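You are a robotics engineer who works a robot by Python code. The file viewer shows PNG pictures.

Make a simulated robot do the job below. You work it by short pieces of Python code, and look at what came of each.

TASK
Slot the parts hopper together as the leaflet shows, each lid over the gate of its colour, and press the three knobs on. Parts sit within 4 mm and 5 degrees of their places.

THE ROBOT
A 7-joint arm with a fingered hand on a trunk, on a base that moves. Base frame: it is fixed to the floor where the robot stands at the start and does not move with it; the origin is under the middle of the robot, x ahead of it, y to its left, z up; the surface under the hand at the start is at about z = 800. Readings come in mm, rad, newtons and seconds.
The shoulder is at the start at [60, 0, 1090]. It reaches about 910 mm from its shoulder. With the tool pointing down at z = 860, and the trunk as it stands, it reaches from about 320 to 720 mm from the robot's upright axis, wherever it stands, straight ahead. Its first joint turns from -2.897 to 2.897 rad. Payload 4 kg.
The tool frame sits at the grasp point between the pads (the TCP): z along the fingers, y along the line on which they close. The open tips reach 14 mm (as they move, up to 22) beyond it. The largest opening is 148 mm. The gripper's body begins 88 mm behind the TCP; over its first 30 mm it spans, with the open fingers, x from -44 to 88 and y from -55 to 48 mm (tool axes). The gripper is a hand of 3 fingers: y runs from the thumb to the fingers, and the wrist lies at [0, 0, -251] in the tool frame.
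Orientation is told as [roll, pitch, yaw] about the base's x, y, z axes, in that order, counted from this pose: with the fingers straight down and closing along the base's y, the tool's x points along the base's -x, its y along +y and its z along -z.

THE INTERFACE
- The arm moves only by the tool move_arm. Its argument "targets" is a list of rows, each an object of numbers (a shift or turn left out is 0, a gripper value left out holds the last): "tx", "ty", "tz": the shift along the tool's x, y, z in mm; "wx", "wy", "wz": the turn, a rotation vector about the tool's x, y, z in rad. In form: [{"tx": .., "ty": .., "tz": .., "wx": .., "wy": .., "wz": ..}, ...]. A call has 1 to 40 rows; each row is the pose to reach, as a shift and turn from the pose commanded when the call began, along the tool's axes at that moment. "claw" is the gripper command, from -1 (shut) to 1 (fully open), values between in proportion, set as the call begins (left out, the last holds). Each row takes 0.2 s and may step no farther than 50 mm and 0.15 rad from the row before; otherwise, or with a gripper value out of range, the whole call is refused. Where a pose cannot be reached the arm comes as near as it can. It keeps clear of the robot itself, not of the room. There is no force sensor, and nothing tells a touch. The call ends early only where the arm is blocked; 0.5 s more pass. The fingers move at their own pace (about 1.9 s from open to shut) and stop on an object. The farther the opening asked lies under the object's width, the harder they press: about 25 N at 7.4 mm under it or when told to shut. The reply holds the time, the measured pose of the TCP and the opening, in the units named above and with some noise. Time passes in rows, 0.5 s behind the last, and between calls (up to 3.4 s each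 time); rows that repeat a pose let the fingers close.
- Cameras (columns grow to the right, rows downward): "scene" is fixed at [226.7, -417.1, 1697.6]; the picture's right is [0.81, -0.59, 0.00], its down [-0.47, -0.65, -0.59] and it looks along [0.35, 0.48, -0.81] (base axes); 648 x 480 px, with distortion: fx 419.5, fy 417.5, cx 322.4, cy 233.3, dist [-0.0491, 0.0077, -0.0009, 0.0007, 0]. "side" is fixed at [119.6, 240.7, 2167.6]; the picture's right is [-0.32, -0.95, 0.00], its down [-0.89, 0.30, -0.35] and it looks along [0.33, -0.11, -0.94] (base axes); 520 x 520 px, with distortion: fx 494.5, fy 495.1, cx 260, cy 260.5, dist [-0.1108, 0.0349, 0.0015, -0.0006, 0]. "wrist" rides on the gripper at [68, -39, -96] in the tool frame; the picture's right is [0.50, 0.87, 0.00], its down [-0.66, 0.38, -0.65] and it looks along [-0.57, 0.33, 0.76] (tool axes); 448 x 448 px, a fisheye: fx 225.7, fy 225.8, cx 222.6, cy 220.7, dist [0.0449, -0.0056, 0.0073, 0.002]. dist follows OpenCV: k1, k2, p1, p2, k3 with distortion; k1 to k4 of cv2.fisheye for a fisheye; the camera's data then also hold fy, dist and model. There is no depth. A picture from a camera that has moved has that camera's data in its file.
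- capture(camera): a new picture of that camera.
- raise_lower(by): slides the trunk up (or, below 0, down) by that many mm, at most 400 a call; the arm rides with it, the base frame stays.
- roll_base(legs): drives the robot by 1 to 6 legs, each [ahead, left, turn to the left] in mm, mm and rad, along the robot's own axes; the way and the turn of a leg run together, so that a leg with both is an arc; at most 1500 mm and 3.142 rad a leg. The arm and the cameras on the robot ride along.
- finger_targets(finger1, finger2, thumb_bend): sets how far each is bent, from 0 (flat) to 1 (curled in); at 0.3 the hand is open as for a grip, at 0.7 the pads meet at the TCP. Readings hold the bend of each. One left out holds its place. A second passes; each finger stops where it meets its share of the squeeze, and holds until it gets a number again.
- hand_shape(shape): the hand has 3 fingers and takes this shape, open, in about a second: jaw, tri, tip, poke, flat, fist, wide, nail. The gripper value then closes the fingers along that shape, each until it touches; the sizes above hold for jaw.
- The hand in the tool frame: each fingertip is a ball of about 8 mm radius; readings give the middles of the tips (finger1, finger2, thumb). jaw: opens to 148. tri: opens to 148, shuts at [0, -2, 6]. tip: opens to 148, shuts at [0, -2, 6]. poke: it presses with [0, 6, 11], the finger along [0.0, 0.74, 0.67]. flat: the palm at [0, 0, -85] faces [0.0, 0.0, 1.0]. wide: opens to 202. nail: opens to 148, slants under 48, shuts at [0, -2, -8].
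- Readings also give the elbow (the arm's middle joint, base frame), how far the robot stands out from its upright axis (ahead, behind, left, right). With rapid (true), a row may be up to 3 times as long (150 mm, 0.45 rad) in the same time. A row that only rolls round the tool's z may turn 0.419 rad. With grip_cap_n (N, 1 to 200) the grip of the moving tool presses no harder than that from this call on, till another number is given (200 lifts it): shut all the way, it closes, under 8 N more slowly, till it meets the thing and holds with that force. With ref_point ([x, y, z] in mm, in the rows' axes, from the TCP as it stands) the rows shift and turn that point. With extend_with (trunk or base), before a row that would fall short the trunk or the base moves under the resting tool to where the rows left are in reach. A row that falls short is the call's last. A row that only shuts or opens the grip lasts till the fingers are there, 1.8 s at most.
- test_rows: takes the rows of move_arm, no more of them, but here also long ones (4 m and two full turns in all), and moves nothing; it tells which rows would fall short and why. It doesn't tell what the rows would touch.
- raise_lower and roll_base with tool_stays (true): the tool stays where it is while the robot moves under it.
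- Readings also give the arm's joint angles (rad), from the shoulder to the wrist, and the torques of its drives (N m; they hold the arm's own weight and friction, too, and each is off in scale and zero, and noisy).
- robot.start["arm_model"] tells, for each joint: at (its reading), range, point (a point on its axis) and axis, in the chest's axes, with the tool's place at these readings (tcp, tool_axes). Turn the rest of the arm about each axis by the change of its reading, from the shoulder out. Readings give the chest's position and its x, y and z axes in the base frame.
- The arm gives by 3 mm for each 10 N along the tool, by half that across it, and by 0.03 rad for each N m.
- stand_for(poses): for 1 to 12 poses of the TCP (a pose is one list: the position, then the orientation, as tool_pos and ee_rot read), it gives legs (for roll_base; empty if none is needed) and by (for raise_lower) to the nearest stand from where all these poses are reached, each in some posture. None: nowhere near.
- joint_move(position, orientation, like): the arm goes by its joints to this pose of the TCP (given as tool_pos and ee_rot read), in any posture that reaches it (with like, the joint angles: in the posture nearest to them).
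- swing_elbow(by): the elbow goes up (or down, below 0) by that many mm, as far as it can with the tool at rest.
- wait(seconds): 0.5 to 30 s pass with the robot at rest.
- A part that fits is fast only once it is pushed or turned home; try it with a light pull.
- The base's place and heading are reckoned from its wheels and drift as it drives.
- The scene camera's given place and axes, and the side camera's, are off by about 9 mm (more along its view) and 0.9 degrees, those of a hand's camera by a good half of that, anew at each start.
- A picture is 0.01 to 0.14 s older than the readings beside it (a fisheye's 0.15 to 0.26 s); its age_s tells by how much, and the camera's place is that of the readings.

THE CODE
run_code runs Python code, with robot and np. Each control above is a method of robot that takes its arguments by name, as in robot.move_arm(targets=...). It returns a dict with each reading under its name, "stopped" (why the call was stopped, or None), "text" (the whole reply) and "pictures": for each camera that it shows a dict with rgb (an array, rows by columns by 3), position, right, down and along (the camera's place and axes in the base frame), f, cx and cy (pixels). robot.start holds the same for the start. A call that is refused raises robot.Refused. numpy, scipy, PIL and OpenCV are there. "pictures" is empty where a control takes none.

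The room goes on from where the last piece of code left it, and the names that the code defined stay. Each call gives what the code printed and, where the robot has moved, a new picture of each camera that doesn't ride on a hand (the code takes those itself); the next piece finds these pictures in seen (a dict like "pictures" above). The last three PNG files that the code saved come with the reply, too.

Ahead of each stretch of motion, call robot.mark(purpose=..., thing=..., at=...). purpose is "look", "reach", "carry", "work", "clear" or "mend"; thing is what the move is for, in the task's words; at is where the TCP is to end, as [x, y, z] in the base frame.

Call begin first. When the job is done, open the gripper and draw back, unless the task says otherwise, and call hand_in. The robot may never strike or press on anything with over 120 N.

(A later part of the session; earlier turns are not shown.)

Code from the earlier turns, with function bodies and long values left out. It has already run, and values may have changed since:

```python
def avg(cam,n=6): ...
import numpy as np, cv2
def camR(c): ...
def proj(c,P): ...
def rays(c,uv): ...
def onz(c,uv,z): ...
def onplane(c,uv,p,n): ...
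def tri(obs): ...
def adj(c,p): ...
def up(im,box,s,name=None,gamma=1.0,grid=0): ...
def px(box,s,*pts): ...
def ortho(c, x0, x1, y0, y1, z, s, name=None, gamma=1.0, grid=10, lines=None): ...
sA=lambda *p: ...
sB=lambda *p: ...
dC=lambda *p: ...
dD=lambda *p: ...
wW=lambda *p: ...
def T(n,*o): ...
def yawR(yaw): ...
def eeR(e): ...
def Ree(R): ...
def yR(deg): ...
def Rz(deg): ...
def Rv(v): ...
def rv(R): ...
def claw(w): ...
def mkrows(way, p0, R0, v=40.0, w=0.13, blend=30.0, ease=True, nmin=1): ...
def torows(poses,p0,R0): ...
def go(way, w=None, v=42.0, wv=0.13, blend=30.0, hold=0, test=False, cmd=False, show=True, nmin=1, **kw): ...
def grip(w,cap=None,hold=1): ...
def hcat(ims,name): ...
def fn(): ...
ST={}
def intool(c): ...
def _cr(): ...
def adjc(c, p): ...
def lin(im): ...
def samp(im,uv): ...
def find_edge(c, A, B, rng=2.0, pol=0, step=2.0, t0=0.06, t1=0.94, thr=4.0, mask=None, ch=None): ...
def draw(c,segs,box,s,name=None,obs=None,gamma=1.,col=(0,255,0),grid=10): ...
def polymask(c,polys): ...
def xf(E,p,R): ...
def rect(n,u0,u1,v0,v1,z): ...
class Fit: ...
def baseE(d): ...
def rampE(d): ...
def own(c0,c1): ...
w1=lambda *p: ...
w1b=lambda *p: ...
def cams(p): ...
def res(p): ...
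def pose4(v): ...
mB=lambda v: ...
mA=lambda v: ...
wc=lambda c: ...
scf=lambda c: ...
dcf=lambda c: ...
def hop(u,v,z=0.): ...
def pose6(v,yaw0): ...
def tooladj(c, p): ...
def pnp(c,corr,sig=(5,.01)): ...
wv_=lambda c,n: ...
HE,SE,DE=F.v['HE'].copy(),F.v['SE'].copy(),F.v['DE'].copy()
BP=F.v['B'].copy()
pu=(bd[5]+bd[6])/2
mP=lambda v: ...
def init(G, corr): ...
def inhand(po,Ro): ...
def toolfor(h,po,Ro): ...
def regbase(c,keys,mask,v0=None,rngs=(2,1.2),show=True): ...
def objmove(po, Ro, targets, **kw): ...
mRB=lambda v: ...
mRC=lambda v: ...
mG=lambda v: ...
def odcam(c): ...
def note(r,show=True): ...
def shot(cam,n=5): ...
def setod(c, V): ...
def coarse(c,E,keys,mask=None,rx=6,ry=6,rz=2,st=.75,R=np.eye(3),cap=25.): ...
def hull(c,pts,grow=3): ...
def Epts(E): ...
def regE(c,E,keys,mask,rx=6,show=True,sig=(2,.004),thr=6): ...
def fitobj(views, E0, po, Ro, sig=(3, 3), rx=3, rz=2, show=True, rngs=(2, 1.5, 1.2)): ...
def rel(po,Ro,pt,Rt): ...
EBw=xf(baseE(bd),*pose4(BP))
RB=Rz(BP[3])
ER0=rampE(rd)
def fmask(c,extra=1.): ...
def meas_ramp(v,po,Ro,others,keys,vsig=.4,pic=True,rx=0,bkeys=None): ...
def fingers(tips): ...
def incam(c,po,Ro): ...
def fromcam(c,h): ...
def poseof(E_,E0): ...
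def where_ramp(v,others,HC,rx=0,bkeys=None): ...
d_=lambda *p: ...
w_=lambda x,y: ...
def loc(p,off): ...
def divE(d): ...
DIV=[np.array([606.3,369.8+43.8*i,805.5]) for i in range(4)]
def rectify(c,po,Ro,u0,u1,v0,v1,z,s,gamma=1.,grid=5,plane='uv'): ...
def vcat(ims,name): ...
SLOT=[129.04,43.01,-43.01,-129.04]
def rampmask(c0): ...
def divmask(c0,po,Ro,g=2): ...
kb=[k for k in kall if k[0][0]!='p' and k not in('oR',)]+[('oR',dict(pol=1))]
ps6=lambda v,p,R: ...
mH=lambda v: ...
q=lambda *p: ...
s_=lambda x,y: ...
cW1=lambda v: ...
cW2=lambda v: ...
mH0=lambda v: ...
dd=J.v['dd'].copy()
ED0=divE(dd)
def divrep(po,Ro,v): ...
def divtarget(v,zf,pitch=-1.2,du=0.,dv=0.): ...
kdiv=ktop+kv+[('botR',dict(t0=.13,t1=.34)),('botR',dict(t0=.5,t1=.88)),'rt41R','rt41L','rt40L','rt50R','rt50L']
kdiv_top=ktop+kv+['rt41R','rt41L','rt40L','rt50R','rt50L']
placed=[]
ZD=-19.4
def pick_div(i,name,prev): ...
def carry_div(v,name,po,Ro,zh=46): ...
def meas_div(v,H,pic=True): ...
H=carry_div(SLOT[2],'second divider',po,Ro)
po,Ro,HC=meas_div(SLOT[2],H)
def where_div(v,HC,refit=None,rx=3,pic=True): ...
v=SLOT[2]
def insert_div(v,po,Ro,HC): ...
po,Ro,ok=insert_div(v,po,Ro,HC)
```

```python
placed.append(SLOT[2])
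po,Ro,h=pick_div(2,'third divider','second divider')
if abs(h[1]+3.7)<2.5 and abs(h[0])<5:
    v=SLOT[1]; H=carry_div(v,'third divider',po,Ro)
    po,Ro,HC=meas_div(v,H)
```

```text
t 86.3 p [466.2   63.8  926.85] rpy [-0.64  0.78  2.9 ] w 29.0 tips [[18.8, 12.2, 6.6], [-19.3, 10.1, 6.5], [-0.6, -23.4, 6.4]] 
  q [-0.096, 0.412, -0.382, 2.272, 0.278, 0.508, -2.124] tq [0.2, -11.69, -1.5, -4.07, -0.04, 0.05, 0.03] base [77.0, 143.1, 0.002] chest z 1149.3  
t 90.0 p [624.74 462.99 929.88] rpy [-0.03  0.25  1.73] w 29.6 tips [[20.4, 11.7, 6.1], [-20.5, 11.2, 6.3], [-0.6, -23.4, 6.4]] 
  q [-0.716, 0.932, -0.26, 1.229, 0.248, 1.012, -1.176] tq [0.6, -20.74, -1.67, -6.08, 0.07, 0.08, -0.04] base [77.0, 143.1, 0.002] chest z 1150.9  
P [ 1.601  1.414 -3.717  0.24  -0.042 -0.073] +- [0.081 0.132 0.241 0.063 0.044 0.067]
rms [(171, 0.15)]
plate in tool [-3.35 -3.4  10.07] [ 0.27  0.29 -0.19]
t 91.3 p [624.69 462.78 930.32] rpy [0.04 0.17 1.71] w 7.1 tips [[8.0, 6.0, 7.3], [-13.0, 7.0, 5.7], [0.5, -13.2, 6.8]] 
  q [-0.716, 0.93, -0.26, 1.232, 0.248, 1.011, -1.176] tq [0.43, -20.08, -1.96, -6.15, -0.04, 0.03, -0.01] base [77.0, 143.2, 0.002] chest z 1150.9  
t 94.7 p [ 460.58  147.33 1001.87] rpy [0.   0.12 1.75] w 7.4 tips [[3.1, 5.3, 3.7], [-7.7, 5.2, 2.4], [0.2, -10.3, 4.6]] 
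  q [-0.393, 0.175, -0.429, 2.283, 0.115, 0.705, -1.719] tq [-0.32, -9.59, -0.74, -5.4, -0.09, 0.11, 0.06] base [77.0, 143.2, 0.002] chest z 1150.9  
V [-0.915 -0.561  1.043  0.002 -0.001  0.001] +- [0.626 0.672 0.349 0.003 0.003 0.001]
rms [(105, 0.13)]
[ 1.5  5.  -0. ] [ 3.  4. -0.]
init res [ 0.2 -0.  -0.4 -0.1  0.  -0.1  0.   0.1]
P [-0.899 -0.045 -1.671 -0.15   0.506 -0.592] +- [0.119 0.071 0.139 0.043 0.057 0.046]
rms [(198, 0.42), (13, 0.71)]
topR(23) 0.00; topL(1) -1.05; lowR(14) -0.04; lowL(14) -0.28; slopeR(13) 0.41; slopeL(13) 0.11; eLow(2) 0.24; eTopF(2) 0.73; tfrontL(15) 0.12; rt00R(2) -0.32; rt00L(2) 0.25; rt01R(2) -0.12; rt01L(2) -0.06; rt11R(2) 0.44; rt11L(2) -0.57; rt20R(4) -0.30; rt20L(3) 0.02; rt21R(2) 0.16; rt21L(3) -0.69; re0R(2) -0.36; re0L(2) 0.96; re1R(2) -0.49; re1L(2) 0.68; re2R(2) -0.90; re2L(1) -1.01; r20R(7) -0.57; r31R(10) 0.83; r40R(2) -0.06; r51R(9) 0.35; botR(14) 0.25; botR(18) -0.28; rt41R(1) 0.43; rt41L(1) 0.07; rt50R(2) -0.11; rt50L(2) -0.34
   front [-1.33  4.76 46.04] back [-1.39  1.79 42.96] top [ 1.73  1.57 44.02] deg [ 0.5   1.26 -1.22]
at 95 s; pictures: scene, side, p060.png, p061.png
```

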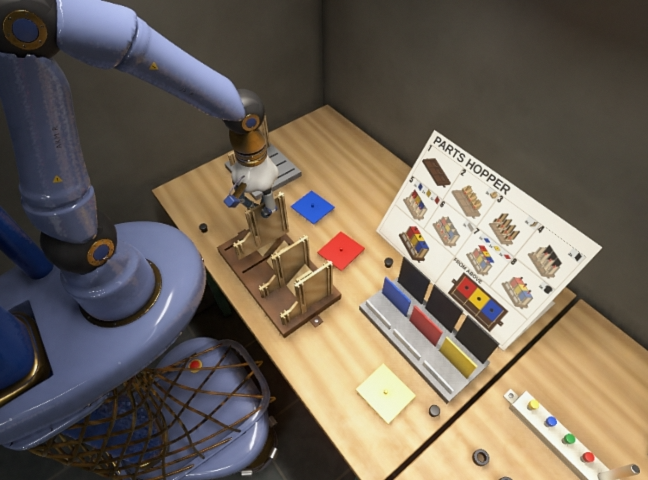

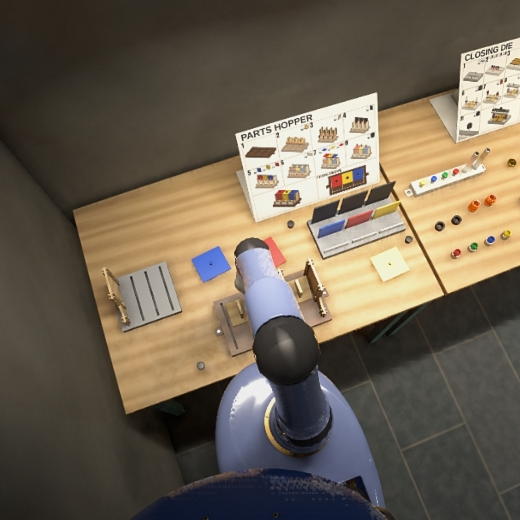

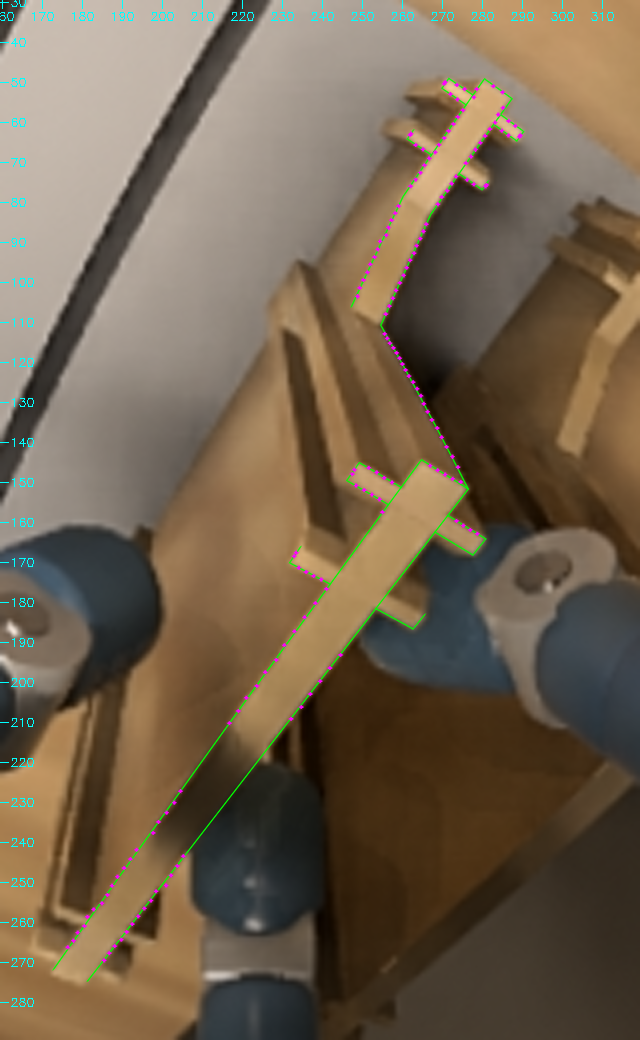

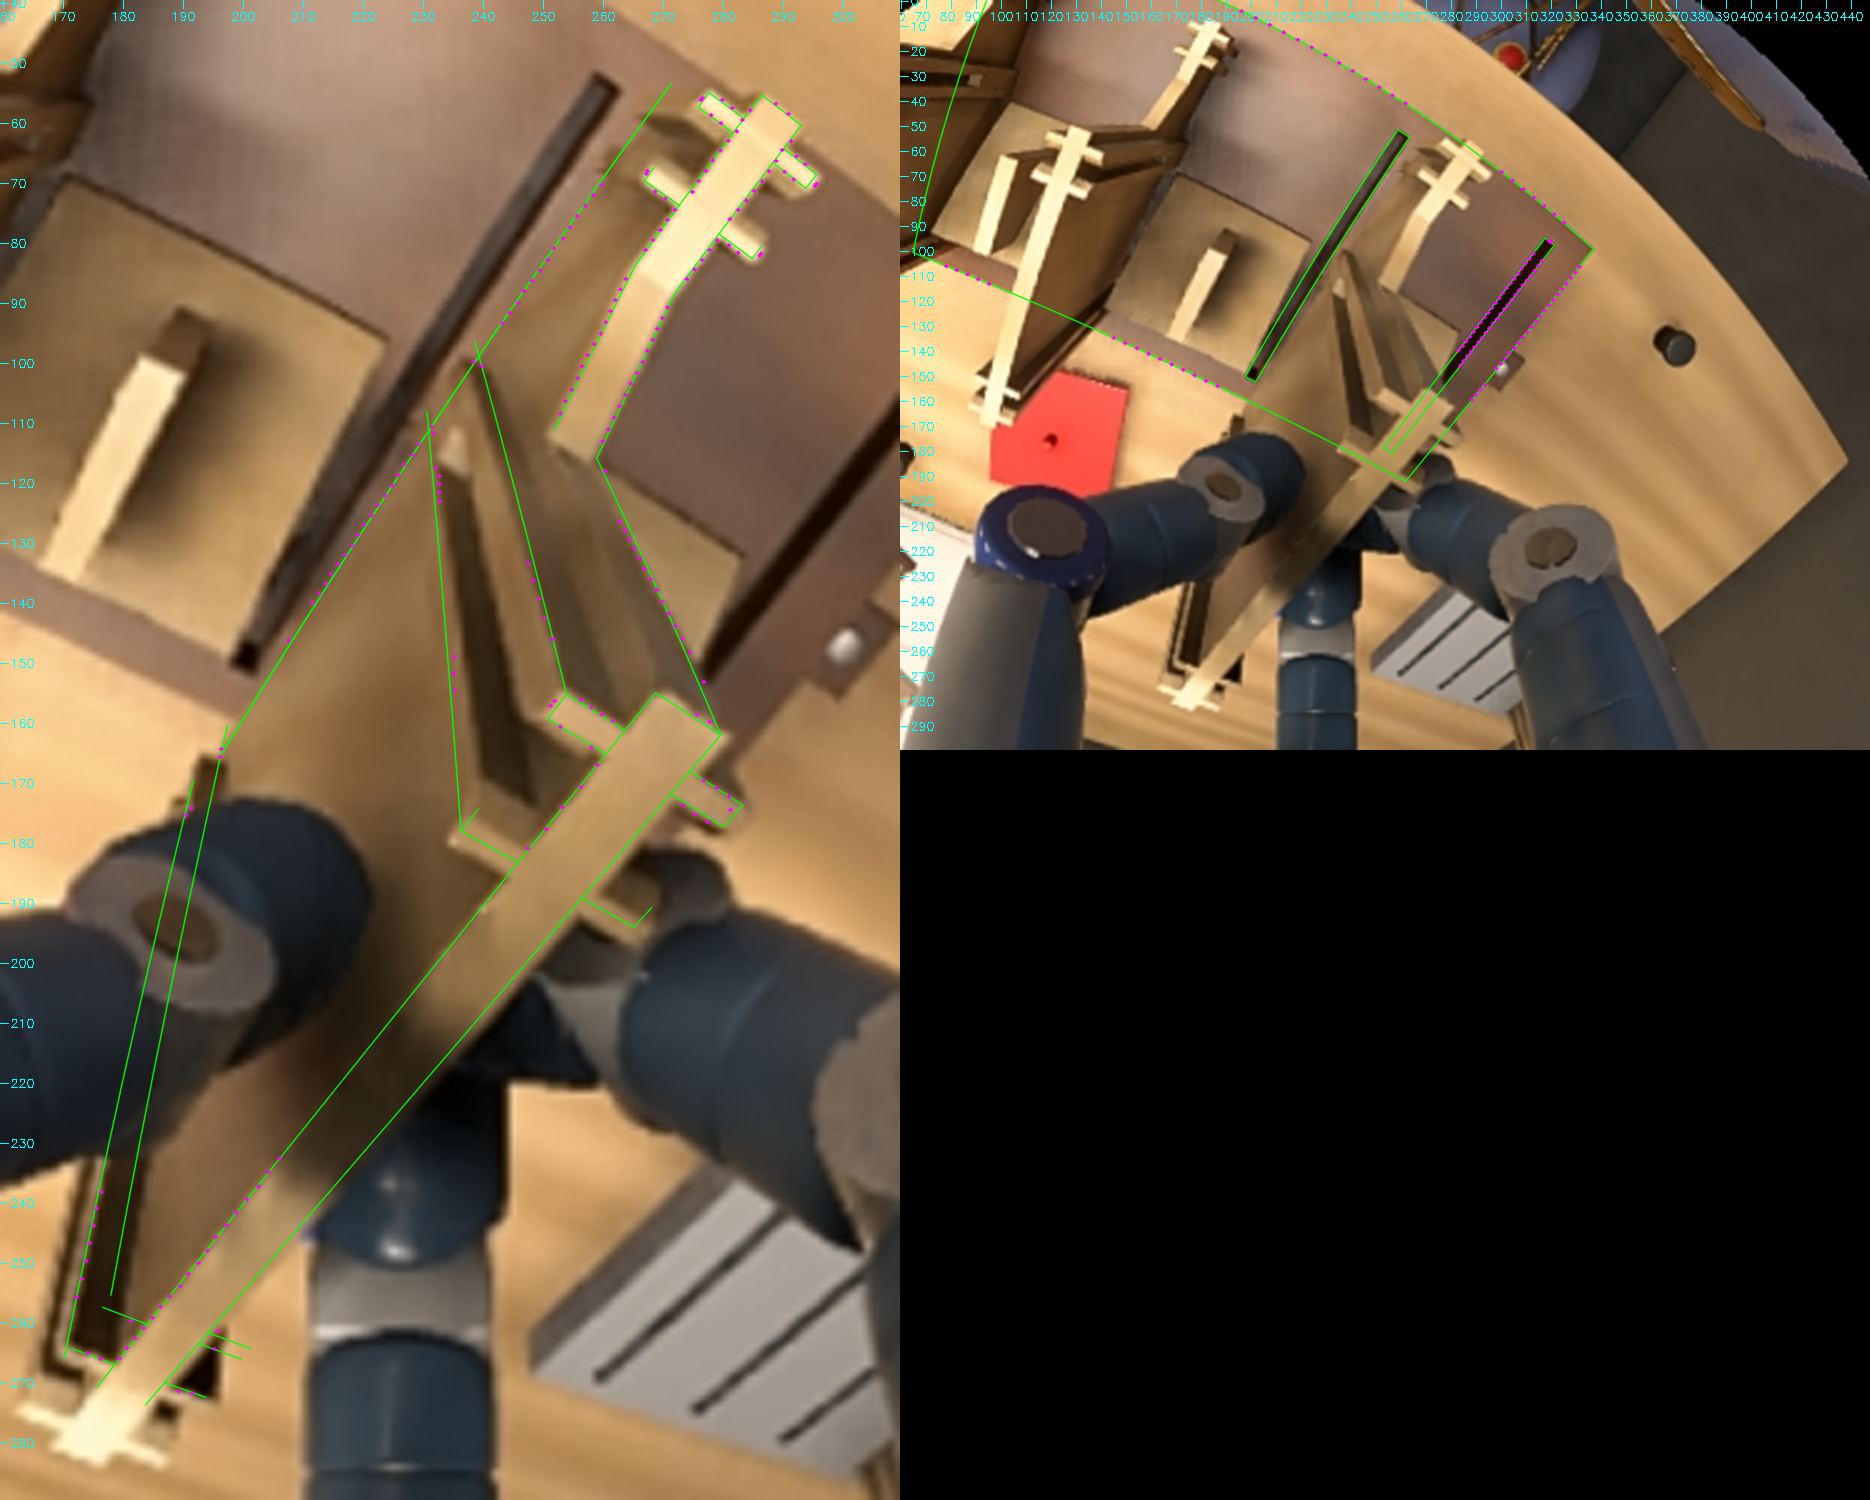

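```python
Wa=ST['Wa']; ca=ST['ca']; c0=adjc(Wa,HE); q=lambda *p:px((160,40),6,p)
def refit_div(v,Wa,ca,po,Ro,clicks):
    G0=Fit(); G0.add('P',np.zeros(6),[5,5,5,3,3,3]); mf=lambda w:xf(ED0,*ps6(w['P'],po,Ro))
    init(G0,[(ca,mf,k,e,uv) for k,e,uv in clicks]); return ps6(G0.v['P'],po,Ro)
po,Ro=refit_div(v,Wa,ca,po,Ro,[('eLow',0,q(761,95)),('eLow',1,q(802,127)),('eTopF',0,q(657,690)),('eTopF',1,q(730,738)),('slopeR',0,q(549,431)),('eTopB',0,q(50,1443)),('eTopB',1,q(98,1466))])
h=incam(ca,po,Ro)
LM={}; LK=[]
def lmask(c0,h,g=2):
    m=fmask(Wa)|divmask(c0,*fromcam(c0,h),g); return m
def regall(Wa,h,v,own=True,lm=True,rx=3):
    c0=adjc(Wa,HE); m0=fmask(Wa)|divmask(c0,*fromcam(c0,h),2); md=0
    for s in placed: md=md|divmask(c0,hop(0,s,ZD),RB,2)
    ks=[k for k in kb if not any((k if isinstance(k,str) else k[0]).startswith('s%d'%SLOT.index(s)) for s in placed+([] if own else [v]))]
    B=Fit(); B.add('V',np.zeros(6),[2,2,2,.004,.004,.004]); cf=lambda w:tooladj(c0,w['V']); m=m0|md|rampmask(c0)
    B.v['V'][:3]=-coarse(c0,EBw,ks,m,rx,rx)
    B.see(cf,lambda w:EBw,ks,mask=m,thr=4)
    if lm:
        for nm,(E,keys) in LM.items(): B.see(cf,lambda w,E=E:E,keys,mask=m0|md if nm[0]=='r' else m0,thr=4,sig=.5)
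    B.solve((2.5,1.5,1.2)); return cf(B.v),B
ca,B=regall(Wa,h,v,lm=False); B.rep(0)
po,Ro,G=fitobj([(ca,kdiv,fmask(Wa),.4)],ED0,*fromcam(ca,h),rx=0,rngs=(2,1.5,1.2),sig=(3,2)); divrep(po,Ro,v); HC=incam(ca,po,Ro)
def landmarks(Wa,ca,h,v):
    LM.clear(); c0=ca; m0=fmask(Wa)|divmask(c0,*fromcam(c0,h),2); md=0
    for s in placed: md=md|divmask(c0,hop(0,s,ZD),RB,2)
    kd=['topR','topL','eTopF','eTopB','rt20R','rt20L','rt31R','rt31L','rt51R','rt51L','lowR','lowL','slopeR','slopeL']
    p,R,G=fitobj([(ca,kd,m0,.4)],ED0,hop(0,v-86.03,ZD),RB,sig=([.3,.3,.3],[1,.1,.2]),rx=0,rngs=(4,2,1.2)); LM['d']=(xf(ED0,p,R),kd)
    kr_=['tF','tL','finL','finR','finF']
    p,R,G2=fitobj([(ca,kr_,m0|md,.4)],ER0,hop(pu,v-43,-17.5),RB,sig=([.5,.5,.3],[.05,.05,.5]),rx=0); LM['r']=(xf(ER0,p,R),kr_)
    return G,G2
G1,G2=landmarks(Wa,ca,HC,v)
hcat([G.pic([0],(160,40,310,290),6),draw(ca,[E[k] for E,ks in LM.values() for k in ks]+[EBw['s1'+e] for e in 'FBLR'],(80,0,280,200),5)],fn())
```

```text
init res [ 0.3 -0.3  0.3 -0.2  0.2 -0.1 -0.2 -0.1 -0.7  0.9 -0.3  0.2  0.4 -0.4]
V [-0.765 -0.728  1.073  0.003 -0.     0.001] +- [0.578 0.362 0.228 0.002 0.003 0.001]
rms [(147, 0.13)]
oF(23) -0.00; oL(26) 0.00; oB(16) 0.03; s0L(26) -0.09; s0R(21) -0.11; s1L(5) 0.01; s1R(26) 0.04; s0F(2) 0.01; s1F(2) 0.15
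P [-0.049  0.228 -0.275  0.004 -0.019  0.13 ] +- [0.085 0.059 0.098 0.033 0.039 0.038]
rms [(259, 0.15)]
   front [ 1.31  4.24 51.67] back [ 1.21 -0.86 53.25] top [-0.47 -2.22 52.64] deg [ 1.3  -0.67 -2.09]
P [ 0.041  0.    -0.074 -0.035  0.023  0.004] +- [0.192 0.149 0.214 0.072 0.073 0.073]
rms [(139, 0.15)]
P [1.004 0.543 0.129 0.002 0.003 0.264] +- [0.1   0.076 0.284 0.048 0.05  0.192]
rms [(85, 0.13)]
at 95 s; pictures: p062.png
```

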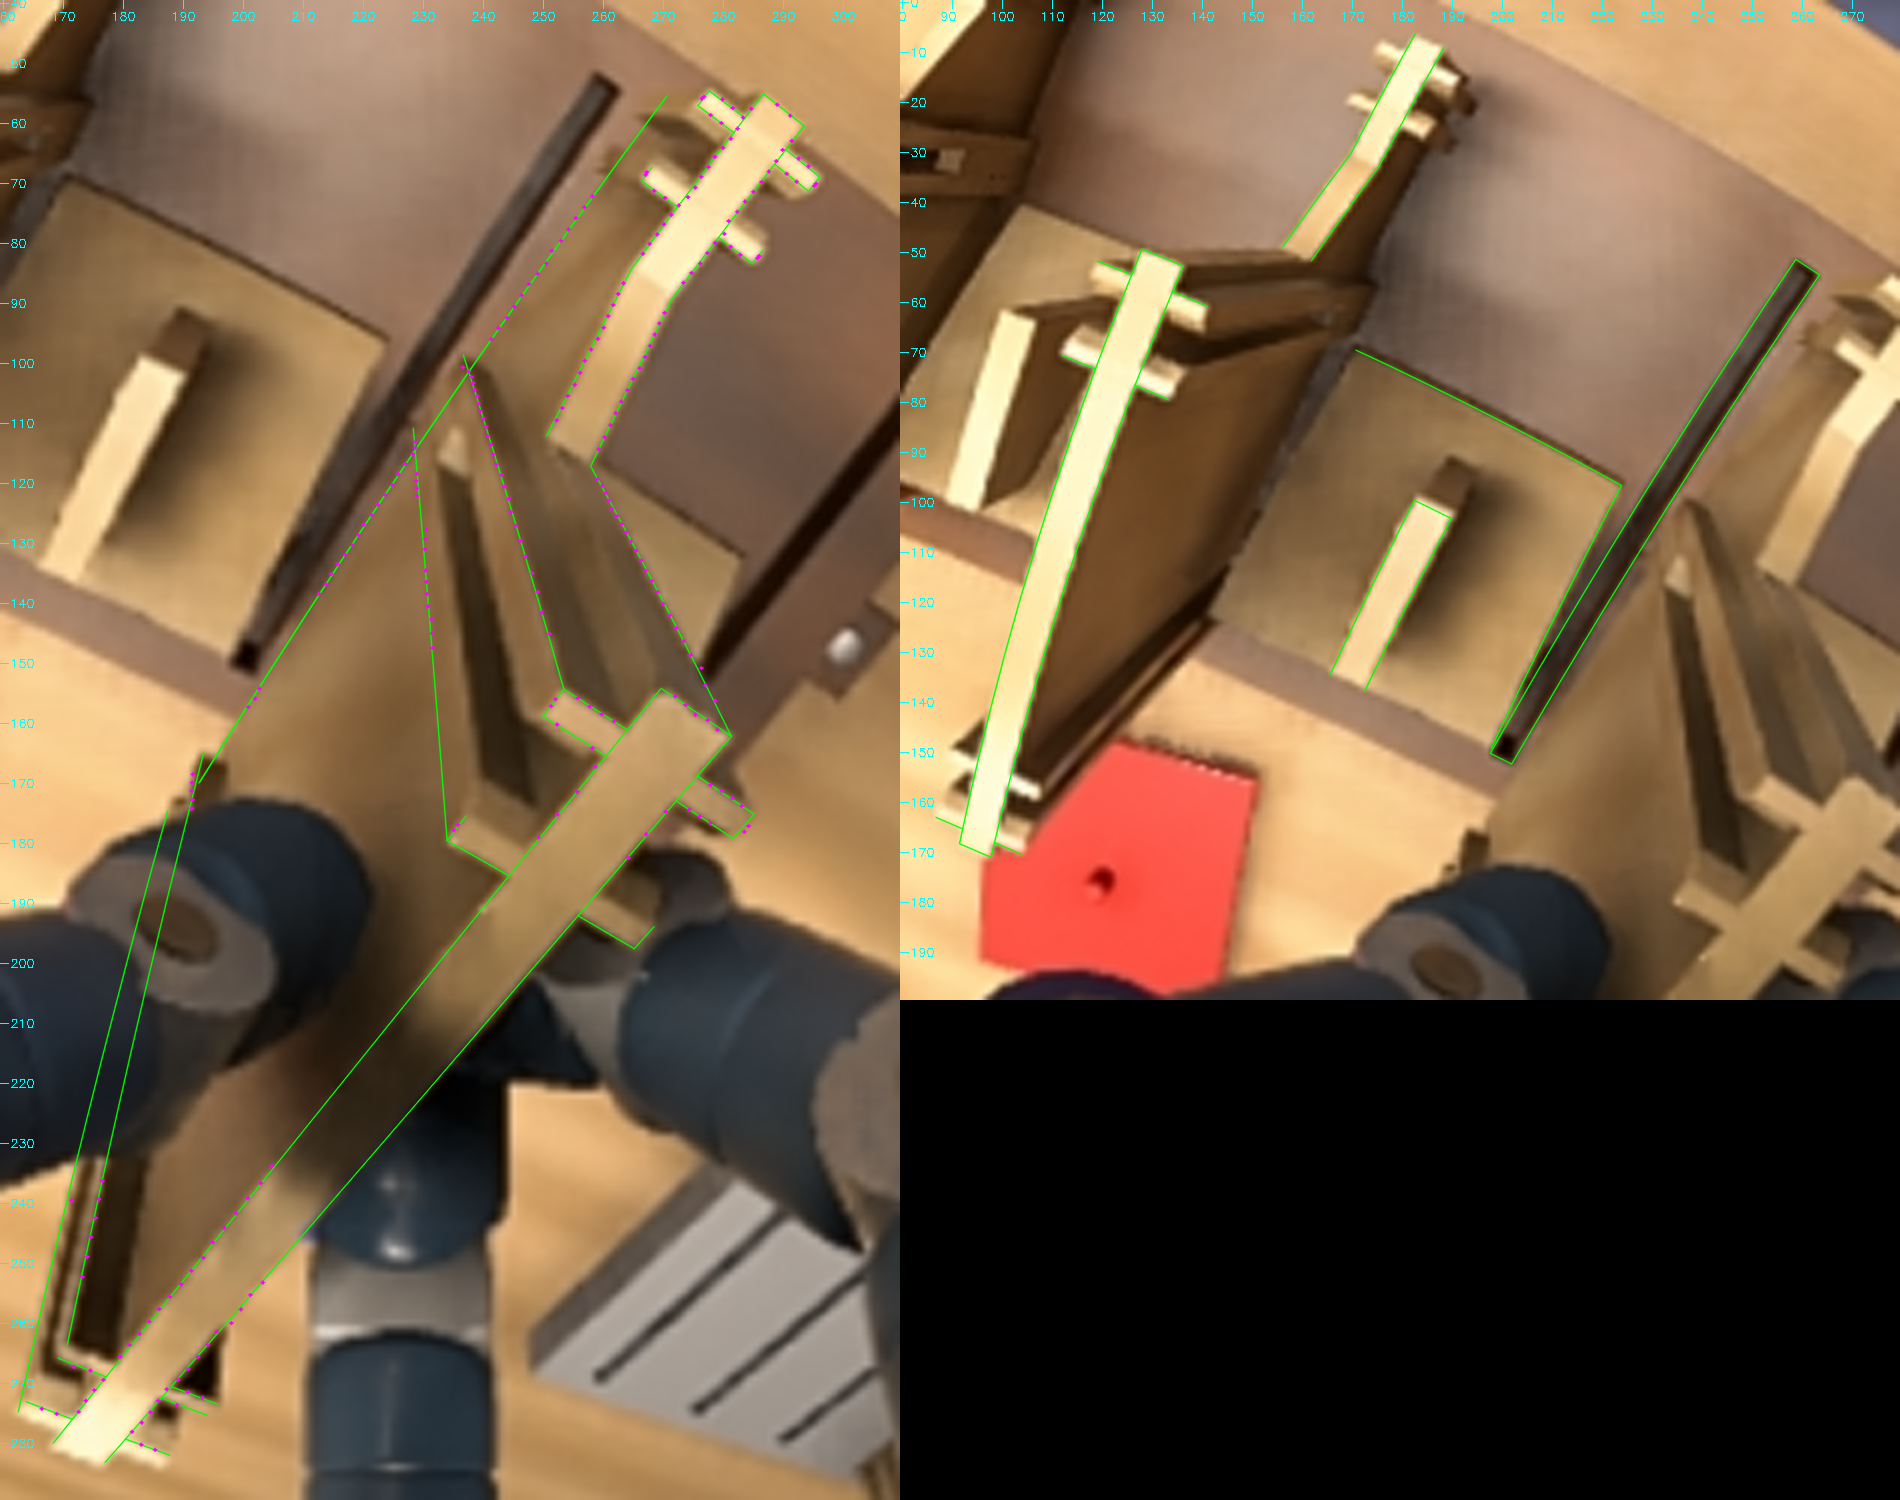

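```python
def where_div(v,HC,refit=None,rx=3,pic=True):
    Wa=shot('wrist'); globals()['Wa']=Wa
    ca,B=regall(Wa,HC,v,own=False,rx=rx); po,Ro=fromcam(ca,HC); divrep(po,Ro,v)
    if refit:
        po,Ro,G=fitobj([(ca,refit,fmask(Wa),.4)],ED0,po,Ro,rx=0,sig=(1,.5),rngs=(2,1.2),show=False); divrep(po,Ro,v)
    if pic:
        i=SLOT.index(v); E=xf(ED0,po,Ro)
        hcat([draw(ca,[E[k[0] if isinstance(k,tuple) else k] for k in kdiv]+[EBw['s%d%s'%(i,e)] for e in 'FBR'],(170,30,310,200),6),up(Wa['rgbf'],(170,30,310,200),6)],fn())
    ST['ca']=ca; ST['Wa']=Wa; ST['B']=B
    return po,Ro
objmove(po,Ro,[divtarget(v,43),divtarget(v,2.5)],v=12,blend=2,hold=2)
po,Ro=where_div(v,HC,refit=kdiv_top)
```

```text
t 96.6 p [459.31 150.37 953.08] rpy [-1.63 -0.46  3.7 ] w 7.4 tips [[3.1, 5.3, 3.7], [-7.7, 5.2, 2.4], [0.2, -10.3, 4.6]] 
  q [-0.41, 0.295, -0.426, 2.339, 0.183, 0.529, -1.792] tq [-0.14, -9.76, -1.12, -4.62, -0.04, 0.11, 0.04] base [77.0, 143.1, 0.002] chest z 1150.7  
V [-2.025 -1.882  0.597 -0.001  0.     0.003] +- [0.09  0.09  0.09  0.001 0.001 0.001]
rms [(113, 0.14), (145, 0.15), (71, 0.16)]
   front [ 0.11 -0.74  1.57] back [ 0.07 -0.74  4.66] top [-3.04  0.52  3.52] deg [-0.51 -1.27 -0.01]
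   front [ 0.01 -0.22  1.67] back [-0.02 -0.5   4.65] top [-3.03  0.48  3.55] deg [-0.35 -1.22 -0.12]
at 97 s; pictures: scene, side, p063.png
```

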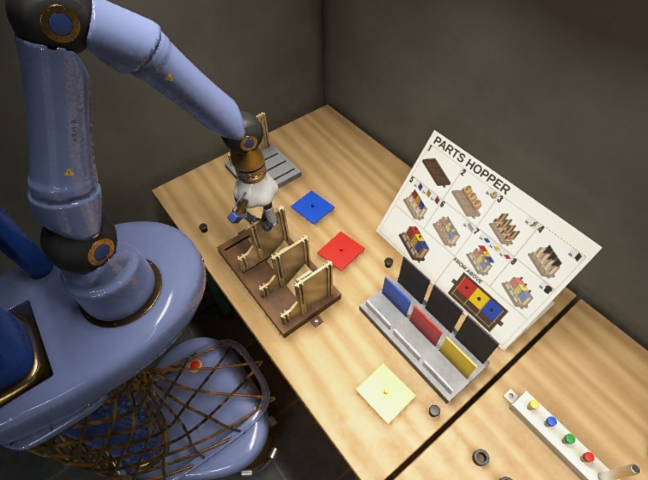

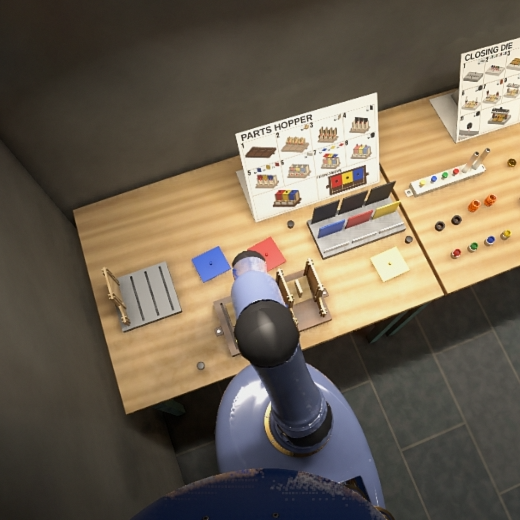

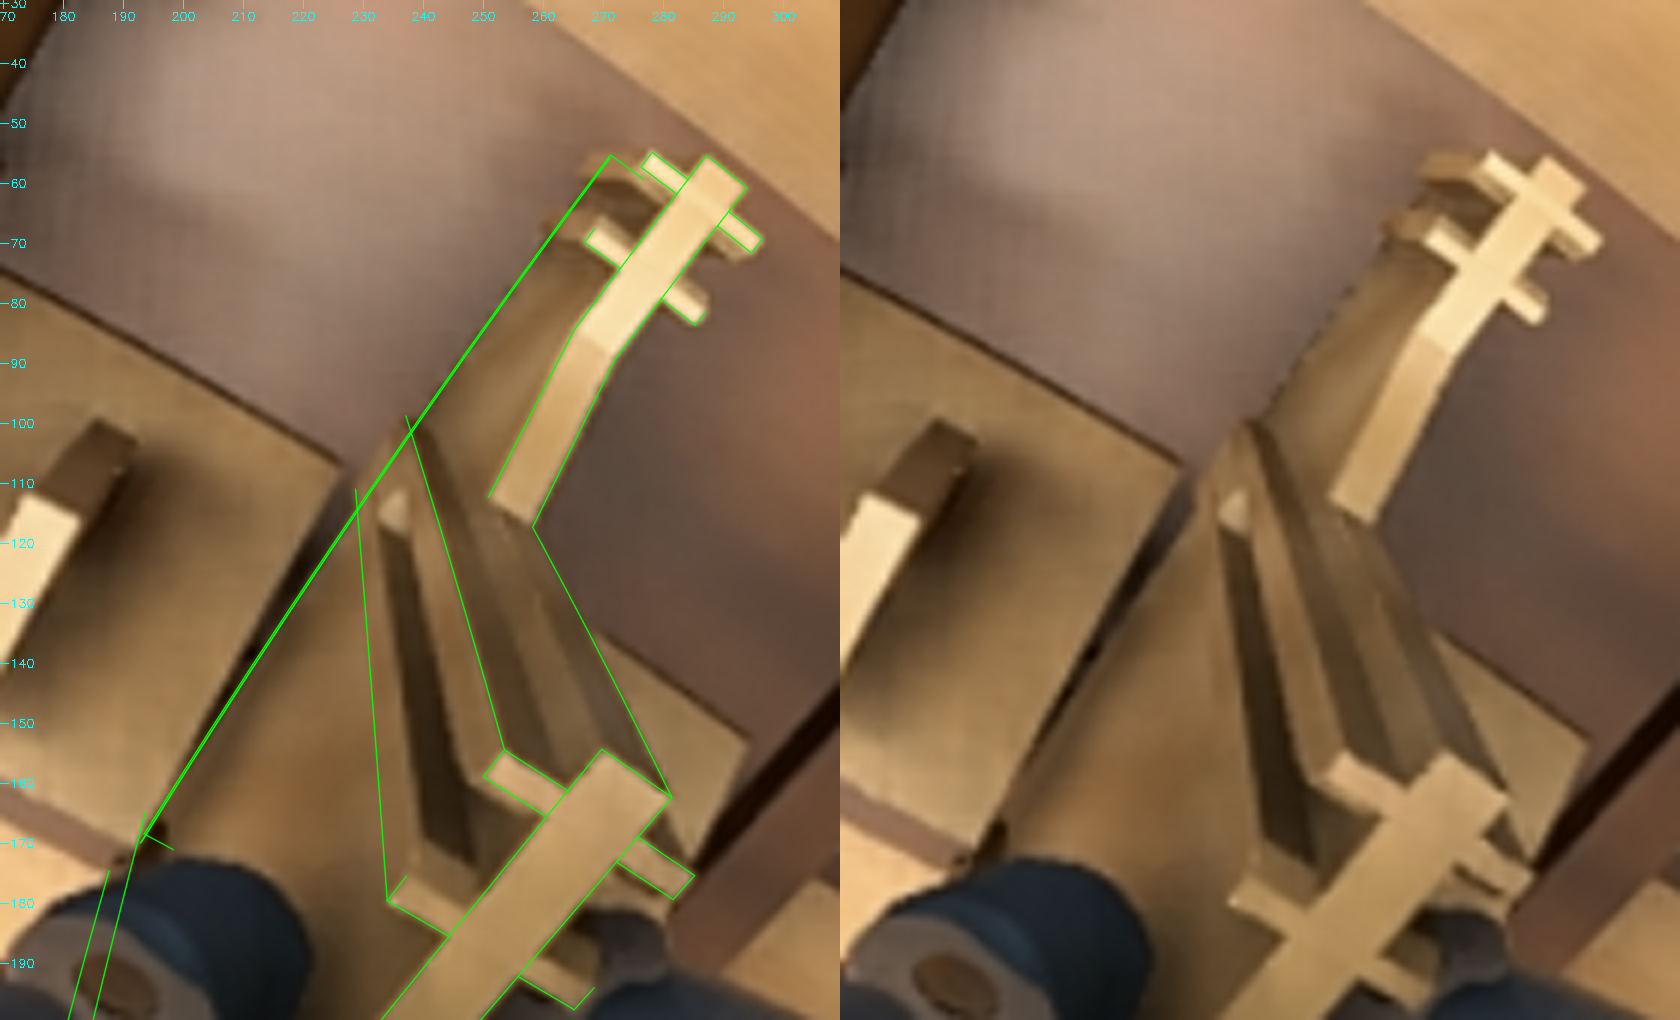

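```python
def insert_div(v,po,Ro,HC):
    f=RB.T@(po+Ro@[-dd[0]/2,0,0]-hop(-dd[0]/2,v)); b=RB.T@(po+Ro@[dd[0]/2,0,0]-hop(dd[0]/2,v)); e=(2*f+b)/3
    s=RB@[-.7*e[0],-.8*e[1],0]
    objmove(po,Ro,[(po+s+[0,0,min(0,1.2-f[2])],Ro),(po+s+[0,0,-6.5-f[2]],Ro)],v=2,blend=0,hold=1)
    po,Ro=where_div(v,HC,refit=kdiv_top,pic=False)
    zb=(po+Ro@[69,0,0])[2]-BP[2]; zf=(po+Ro@[-69,0,0])[2]-BP[2]
    if zb>-1.6 or zf>-3.5: print('NOT IN'); return po,Ro,False
    HC=incam(ST['ca'],po,Ro)
    objmove(po,Ro,[divtarget(v,-12,-.2),divtarget(v,-22,0)],v=4.5,blend=2,hold=1)
    po,Ro=where_div(v,HC,refit=kdiv_top); return po,Ro,abs(po[2]-BP[2]-ZD)<1
po,Ro,ok=insert_div(v,po,Ro,HC); print(ok)
```

```text
t 98.3 p [457.64 149.6  946.05] rpy [-1.65 -0.45  3.75] w 7.4 tips [[3.1, 5.3, 3.7], [-7.7, 5.2, 2.4], [0.2, -10.3, 4.6]] 
  q [-0.396, 0.318, -0.41, 2.344, 0.201, 0.504, -1.808] tq [0.14, -10.86, -1.08, -4.53, -0.05, 0.06, -0.02] base [77.0, 143.2, 0.002] chest z 1150.7  
V [-0.18  -0.78  -0.042  0.    -0.     0.002] +- [0.081 0.083 0.081 0.001 0.001 0.001]
rms [(114, 0.14), (142, 0.15), (73, 0.15)]
   front [ 0.34 -0.29 -6.13] back [ 0.3  -0.36 -2.99] top [-2.87  0.83 -4.15] deg [-0.47 -1.29 -0.03]
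   front [ 0.29  0.46 -6.1 ] back [ 0.26  0.13 -3.02] top [-2.85  0.74 -4.16] deg [-0.2  -1.26 -0.14]
t 100.2 p [461.03 148.99 929.84] rpy [-1.24  0.8   4.23] w 7.7 tips [[3.1, 5.3, 3.7], [-7.7, 5.2, 2.4], [0.2, -10.3, 4.6]] 
  q [-0.346, 0.379, -0.37, 2.321, 0.243, 0.49, -1.862] tq [0.47, -9.23, -1.45, -2.56, -0.09, -0.28, -0.02] base [76.9, 143.2, 0.002] chest z 1150.4  
V [-0.801 -1.347  0.101  0.001 -0.001  0.002] +- [0.064 0.062 0.063 0.001 0.001 0.001]
rms [(105, 0.15), (147, 0.16), (79, 0.15)]
   front [  0.43  -0.68 -20.4 ] back [  0.43   0.18 -20.3 ] top [  0.33  -0.61 -20.34] deg [ 0.2  -0.04  0.35]
   front [  0.37   0.13 -19.93] back [  0.37   0.37 -19.8 ] top [  0.24  -0.71 -19.85] deg [ 0.4  -0.05  0.1 ]
True
at 100 s; pictures: scene, side, p064.png
```

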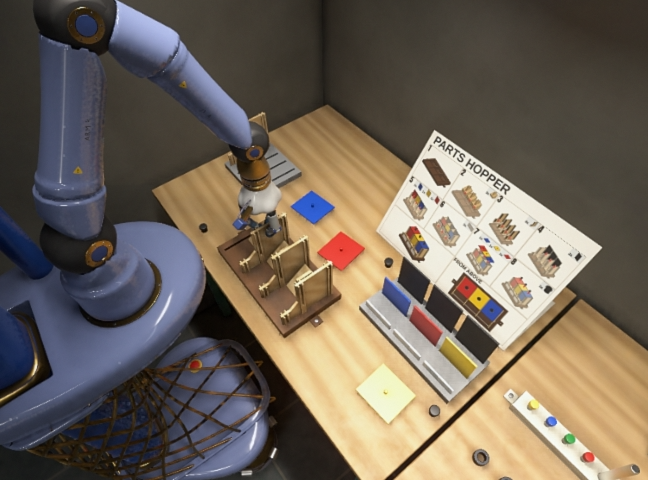

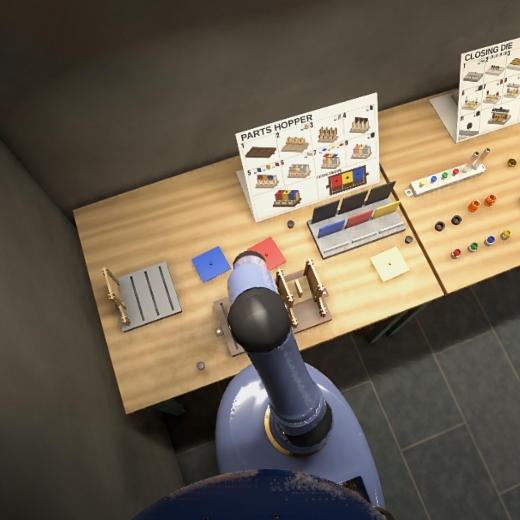

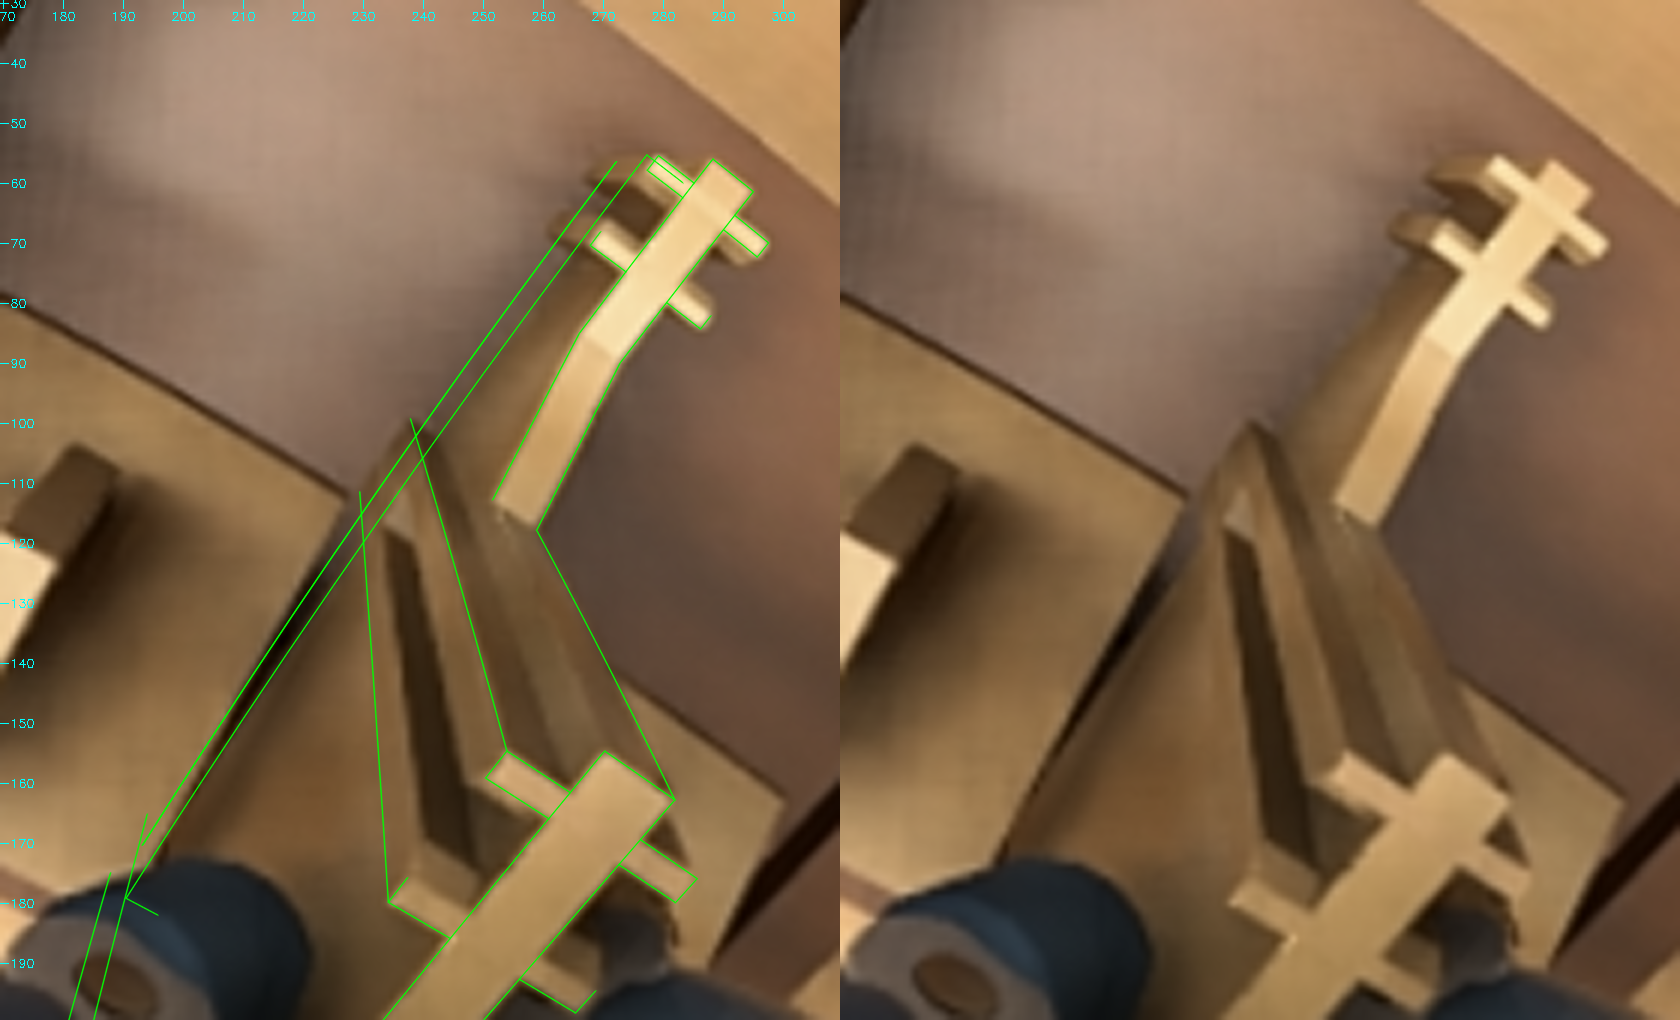

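```python
placed.append(SLOT[1]); LM.clear()
DIV[3]=DIV[3]+[1,1,-2]
po,Ro,h=pick_div(3,'fourth divider','third divider')
if abs(h[1]+3.7)<2.5 and abs(h[0])<5:
    v=SLOT[0]; H=carry_div(v,'fourth divider',po,Ro,zh=40)
    H=(H[0]+[-1.5,0,-4],H[1]@Rv(np.radians([1,-.8,-1.5])))
    po,Ro,HC=meas_div(v,H)
```

```text
t 101.5 p [461.83 148.93 927.85] rpy [-1.21  0.89  4.16] w 31.2 tips [[18.9, 12.1, 4.1], [-18.9, 10.6, 5.4], [0.1, -22.6, 5.6]] 
  q [-0.342, 0.384, -0.367, 2.321, 0.244, 0.483, -1.864] tq [0.02, -11.13, -1.12, -3.6, -0.04, 0.05, 0.02] base [77.0, 143.1, 0.002] chest z 1150.3  
t 105.1 p [626.1  507.4  926.07] rpy [-0.11 -0.04  1.84] w 30.6 tips [[19.7, 11.7, 6.8], [-19.4, 12.2, 5.5], [0.1, -22.6, 5.6]] 
  q [-0.766, 1.025, -0.276, 1.052, 0.262, 1.094, -1.105] tq [0.13, -21.97, -1.87, -5.84, -0.03, -0.02, 0.05] base [77.0, 143.1, 0.002] chest z 1148.8  
P [-0.497  0.725  1.7    0.082  0.013 -0.092] +- [0.078 0.129 0.231 0.065 0.043 0.066]
rms [(171, 0.16)]
plate in tool [ 0.12 -3.85  2.89] [ 0.19 -0.06 -0.32]
t 106.4 p [626.05 507.37 926.4 ] rpy [-0.12 -0.07  1.83] w 6.8 tips [[6.4, 4.6, 6.8], [-8.9, 6.0, 6.2], [0.1, -14.9, 5.1]] 
  q [-0.764, 1.025, -0.276, 1.052, 0.262, 1.094, -1.105] tq [0.49, -21.02, -2.02, -5.91, -0.08, -0.01, 0.05] base [77.0, 143.1, 0.002] chest z 1148.8  
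t 109.6 p [460.05 235.79 990.18] rpy [-0.16 -0.16  1.86] w 5.5 tips [[4.8, 3.5, 5.0], [-5.4, 3.9, 3.0], [-0.1, -12.0, 4.2]] 
  q [-0.613, 0.223, -0.384, 2.262, 0.129, 0.674, -1.468] tq [-0.37, -10.52, -0.95, -5.35, -0.07, 0.12, 0.03] base [77.0, 143.2, 0.002] chest z 1149.3  
V [-1.337  1.748  0.145  0.     0.     0.   ] +- [0.694 1.999 0.4   0.004 0.004 0.002]
rms [(25, 0.14)]
[ 0.5 -1.  -0. ] [-1.  -0.5 -0. ]
init res [-0.1  0.1  0.2 -0.1  0.   0.1 -0.1 -0. ]
P [-0.842  1.988 -2.803 -0.011  0.619  1.982] +- [0.08  0.067 0.096 0.036 0.036 0.04 ]
rms [(262, 0.24), (23, 0.79)]
topR(21) -0.03; topL(14) -0.05; lowR(16) -0.18; lowL(16) 0.02; slopeR(13) -0.08; slopeL(13) 0.02; eLow(2) -0.05; eTopF(6) -0.06; tfrontL(20) -0.00; rt00R(2) 0.05; rt00L(2) 0.04; rt01R(2) -0.00; rt01L(2) -0.01; rt11R(2) 0.20; rt11L(2) -0.00; rt20R(5) 0.01; rt20L(4) 0.19; rt21R(5) 0.00; rt21L(4) -0.01; rt31R(4) -0.01; re0R(2) 0.09; re0L(2) -0.02; re1R(2) 0.08; re1L(2) 0.17; re2R(2) -0.33; re2L(2) -0.18; re3R(2) -0.40; r20R(23) 0.08; r31R(19) 0.14; r40R(9) 0.13; botR(14) -0.18; botR(19) -0.69; rt41R(2) 0.35; rt41L(1) -0.54; rt40L(2) 0.11; rt50R(2) 0.04; rt50L(2) -0.14
   front [-1.12  2.81 40.75] back [-1.15  4.05 43.52] top [-3.94  1.81 42.49] deg [ 0.72 -1.13  0.51]
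at 110 s; pictures: scene, side, p065.png, p066.png
```

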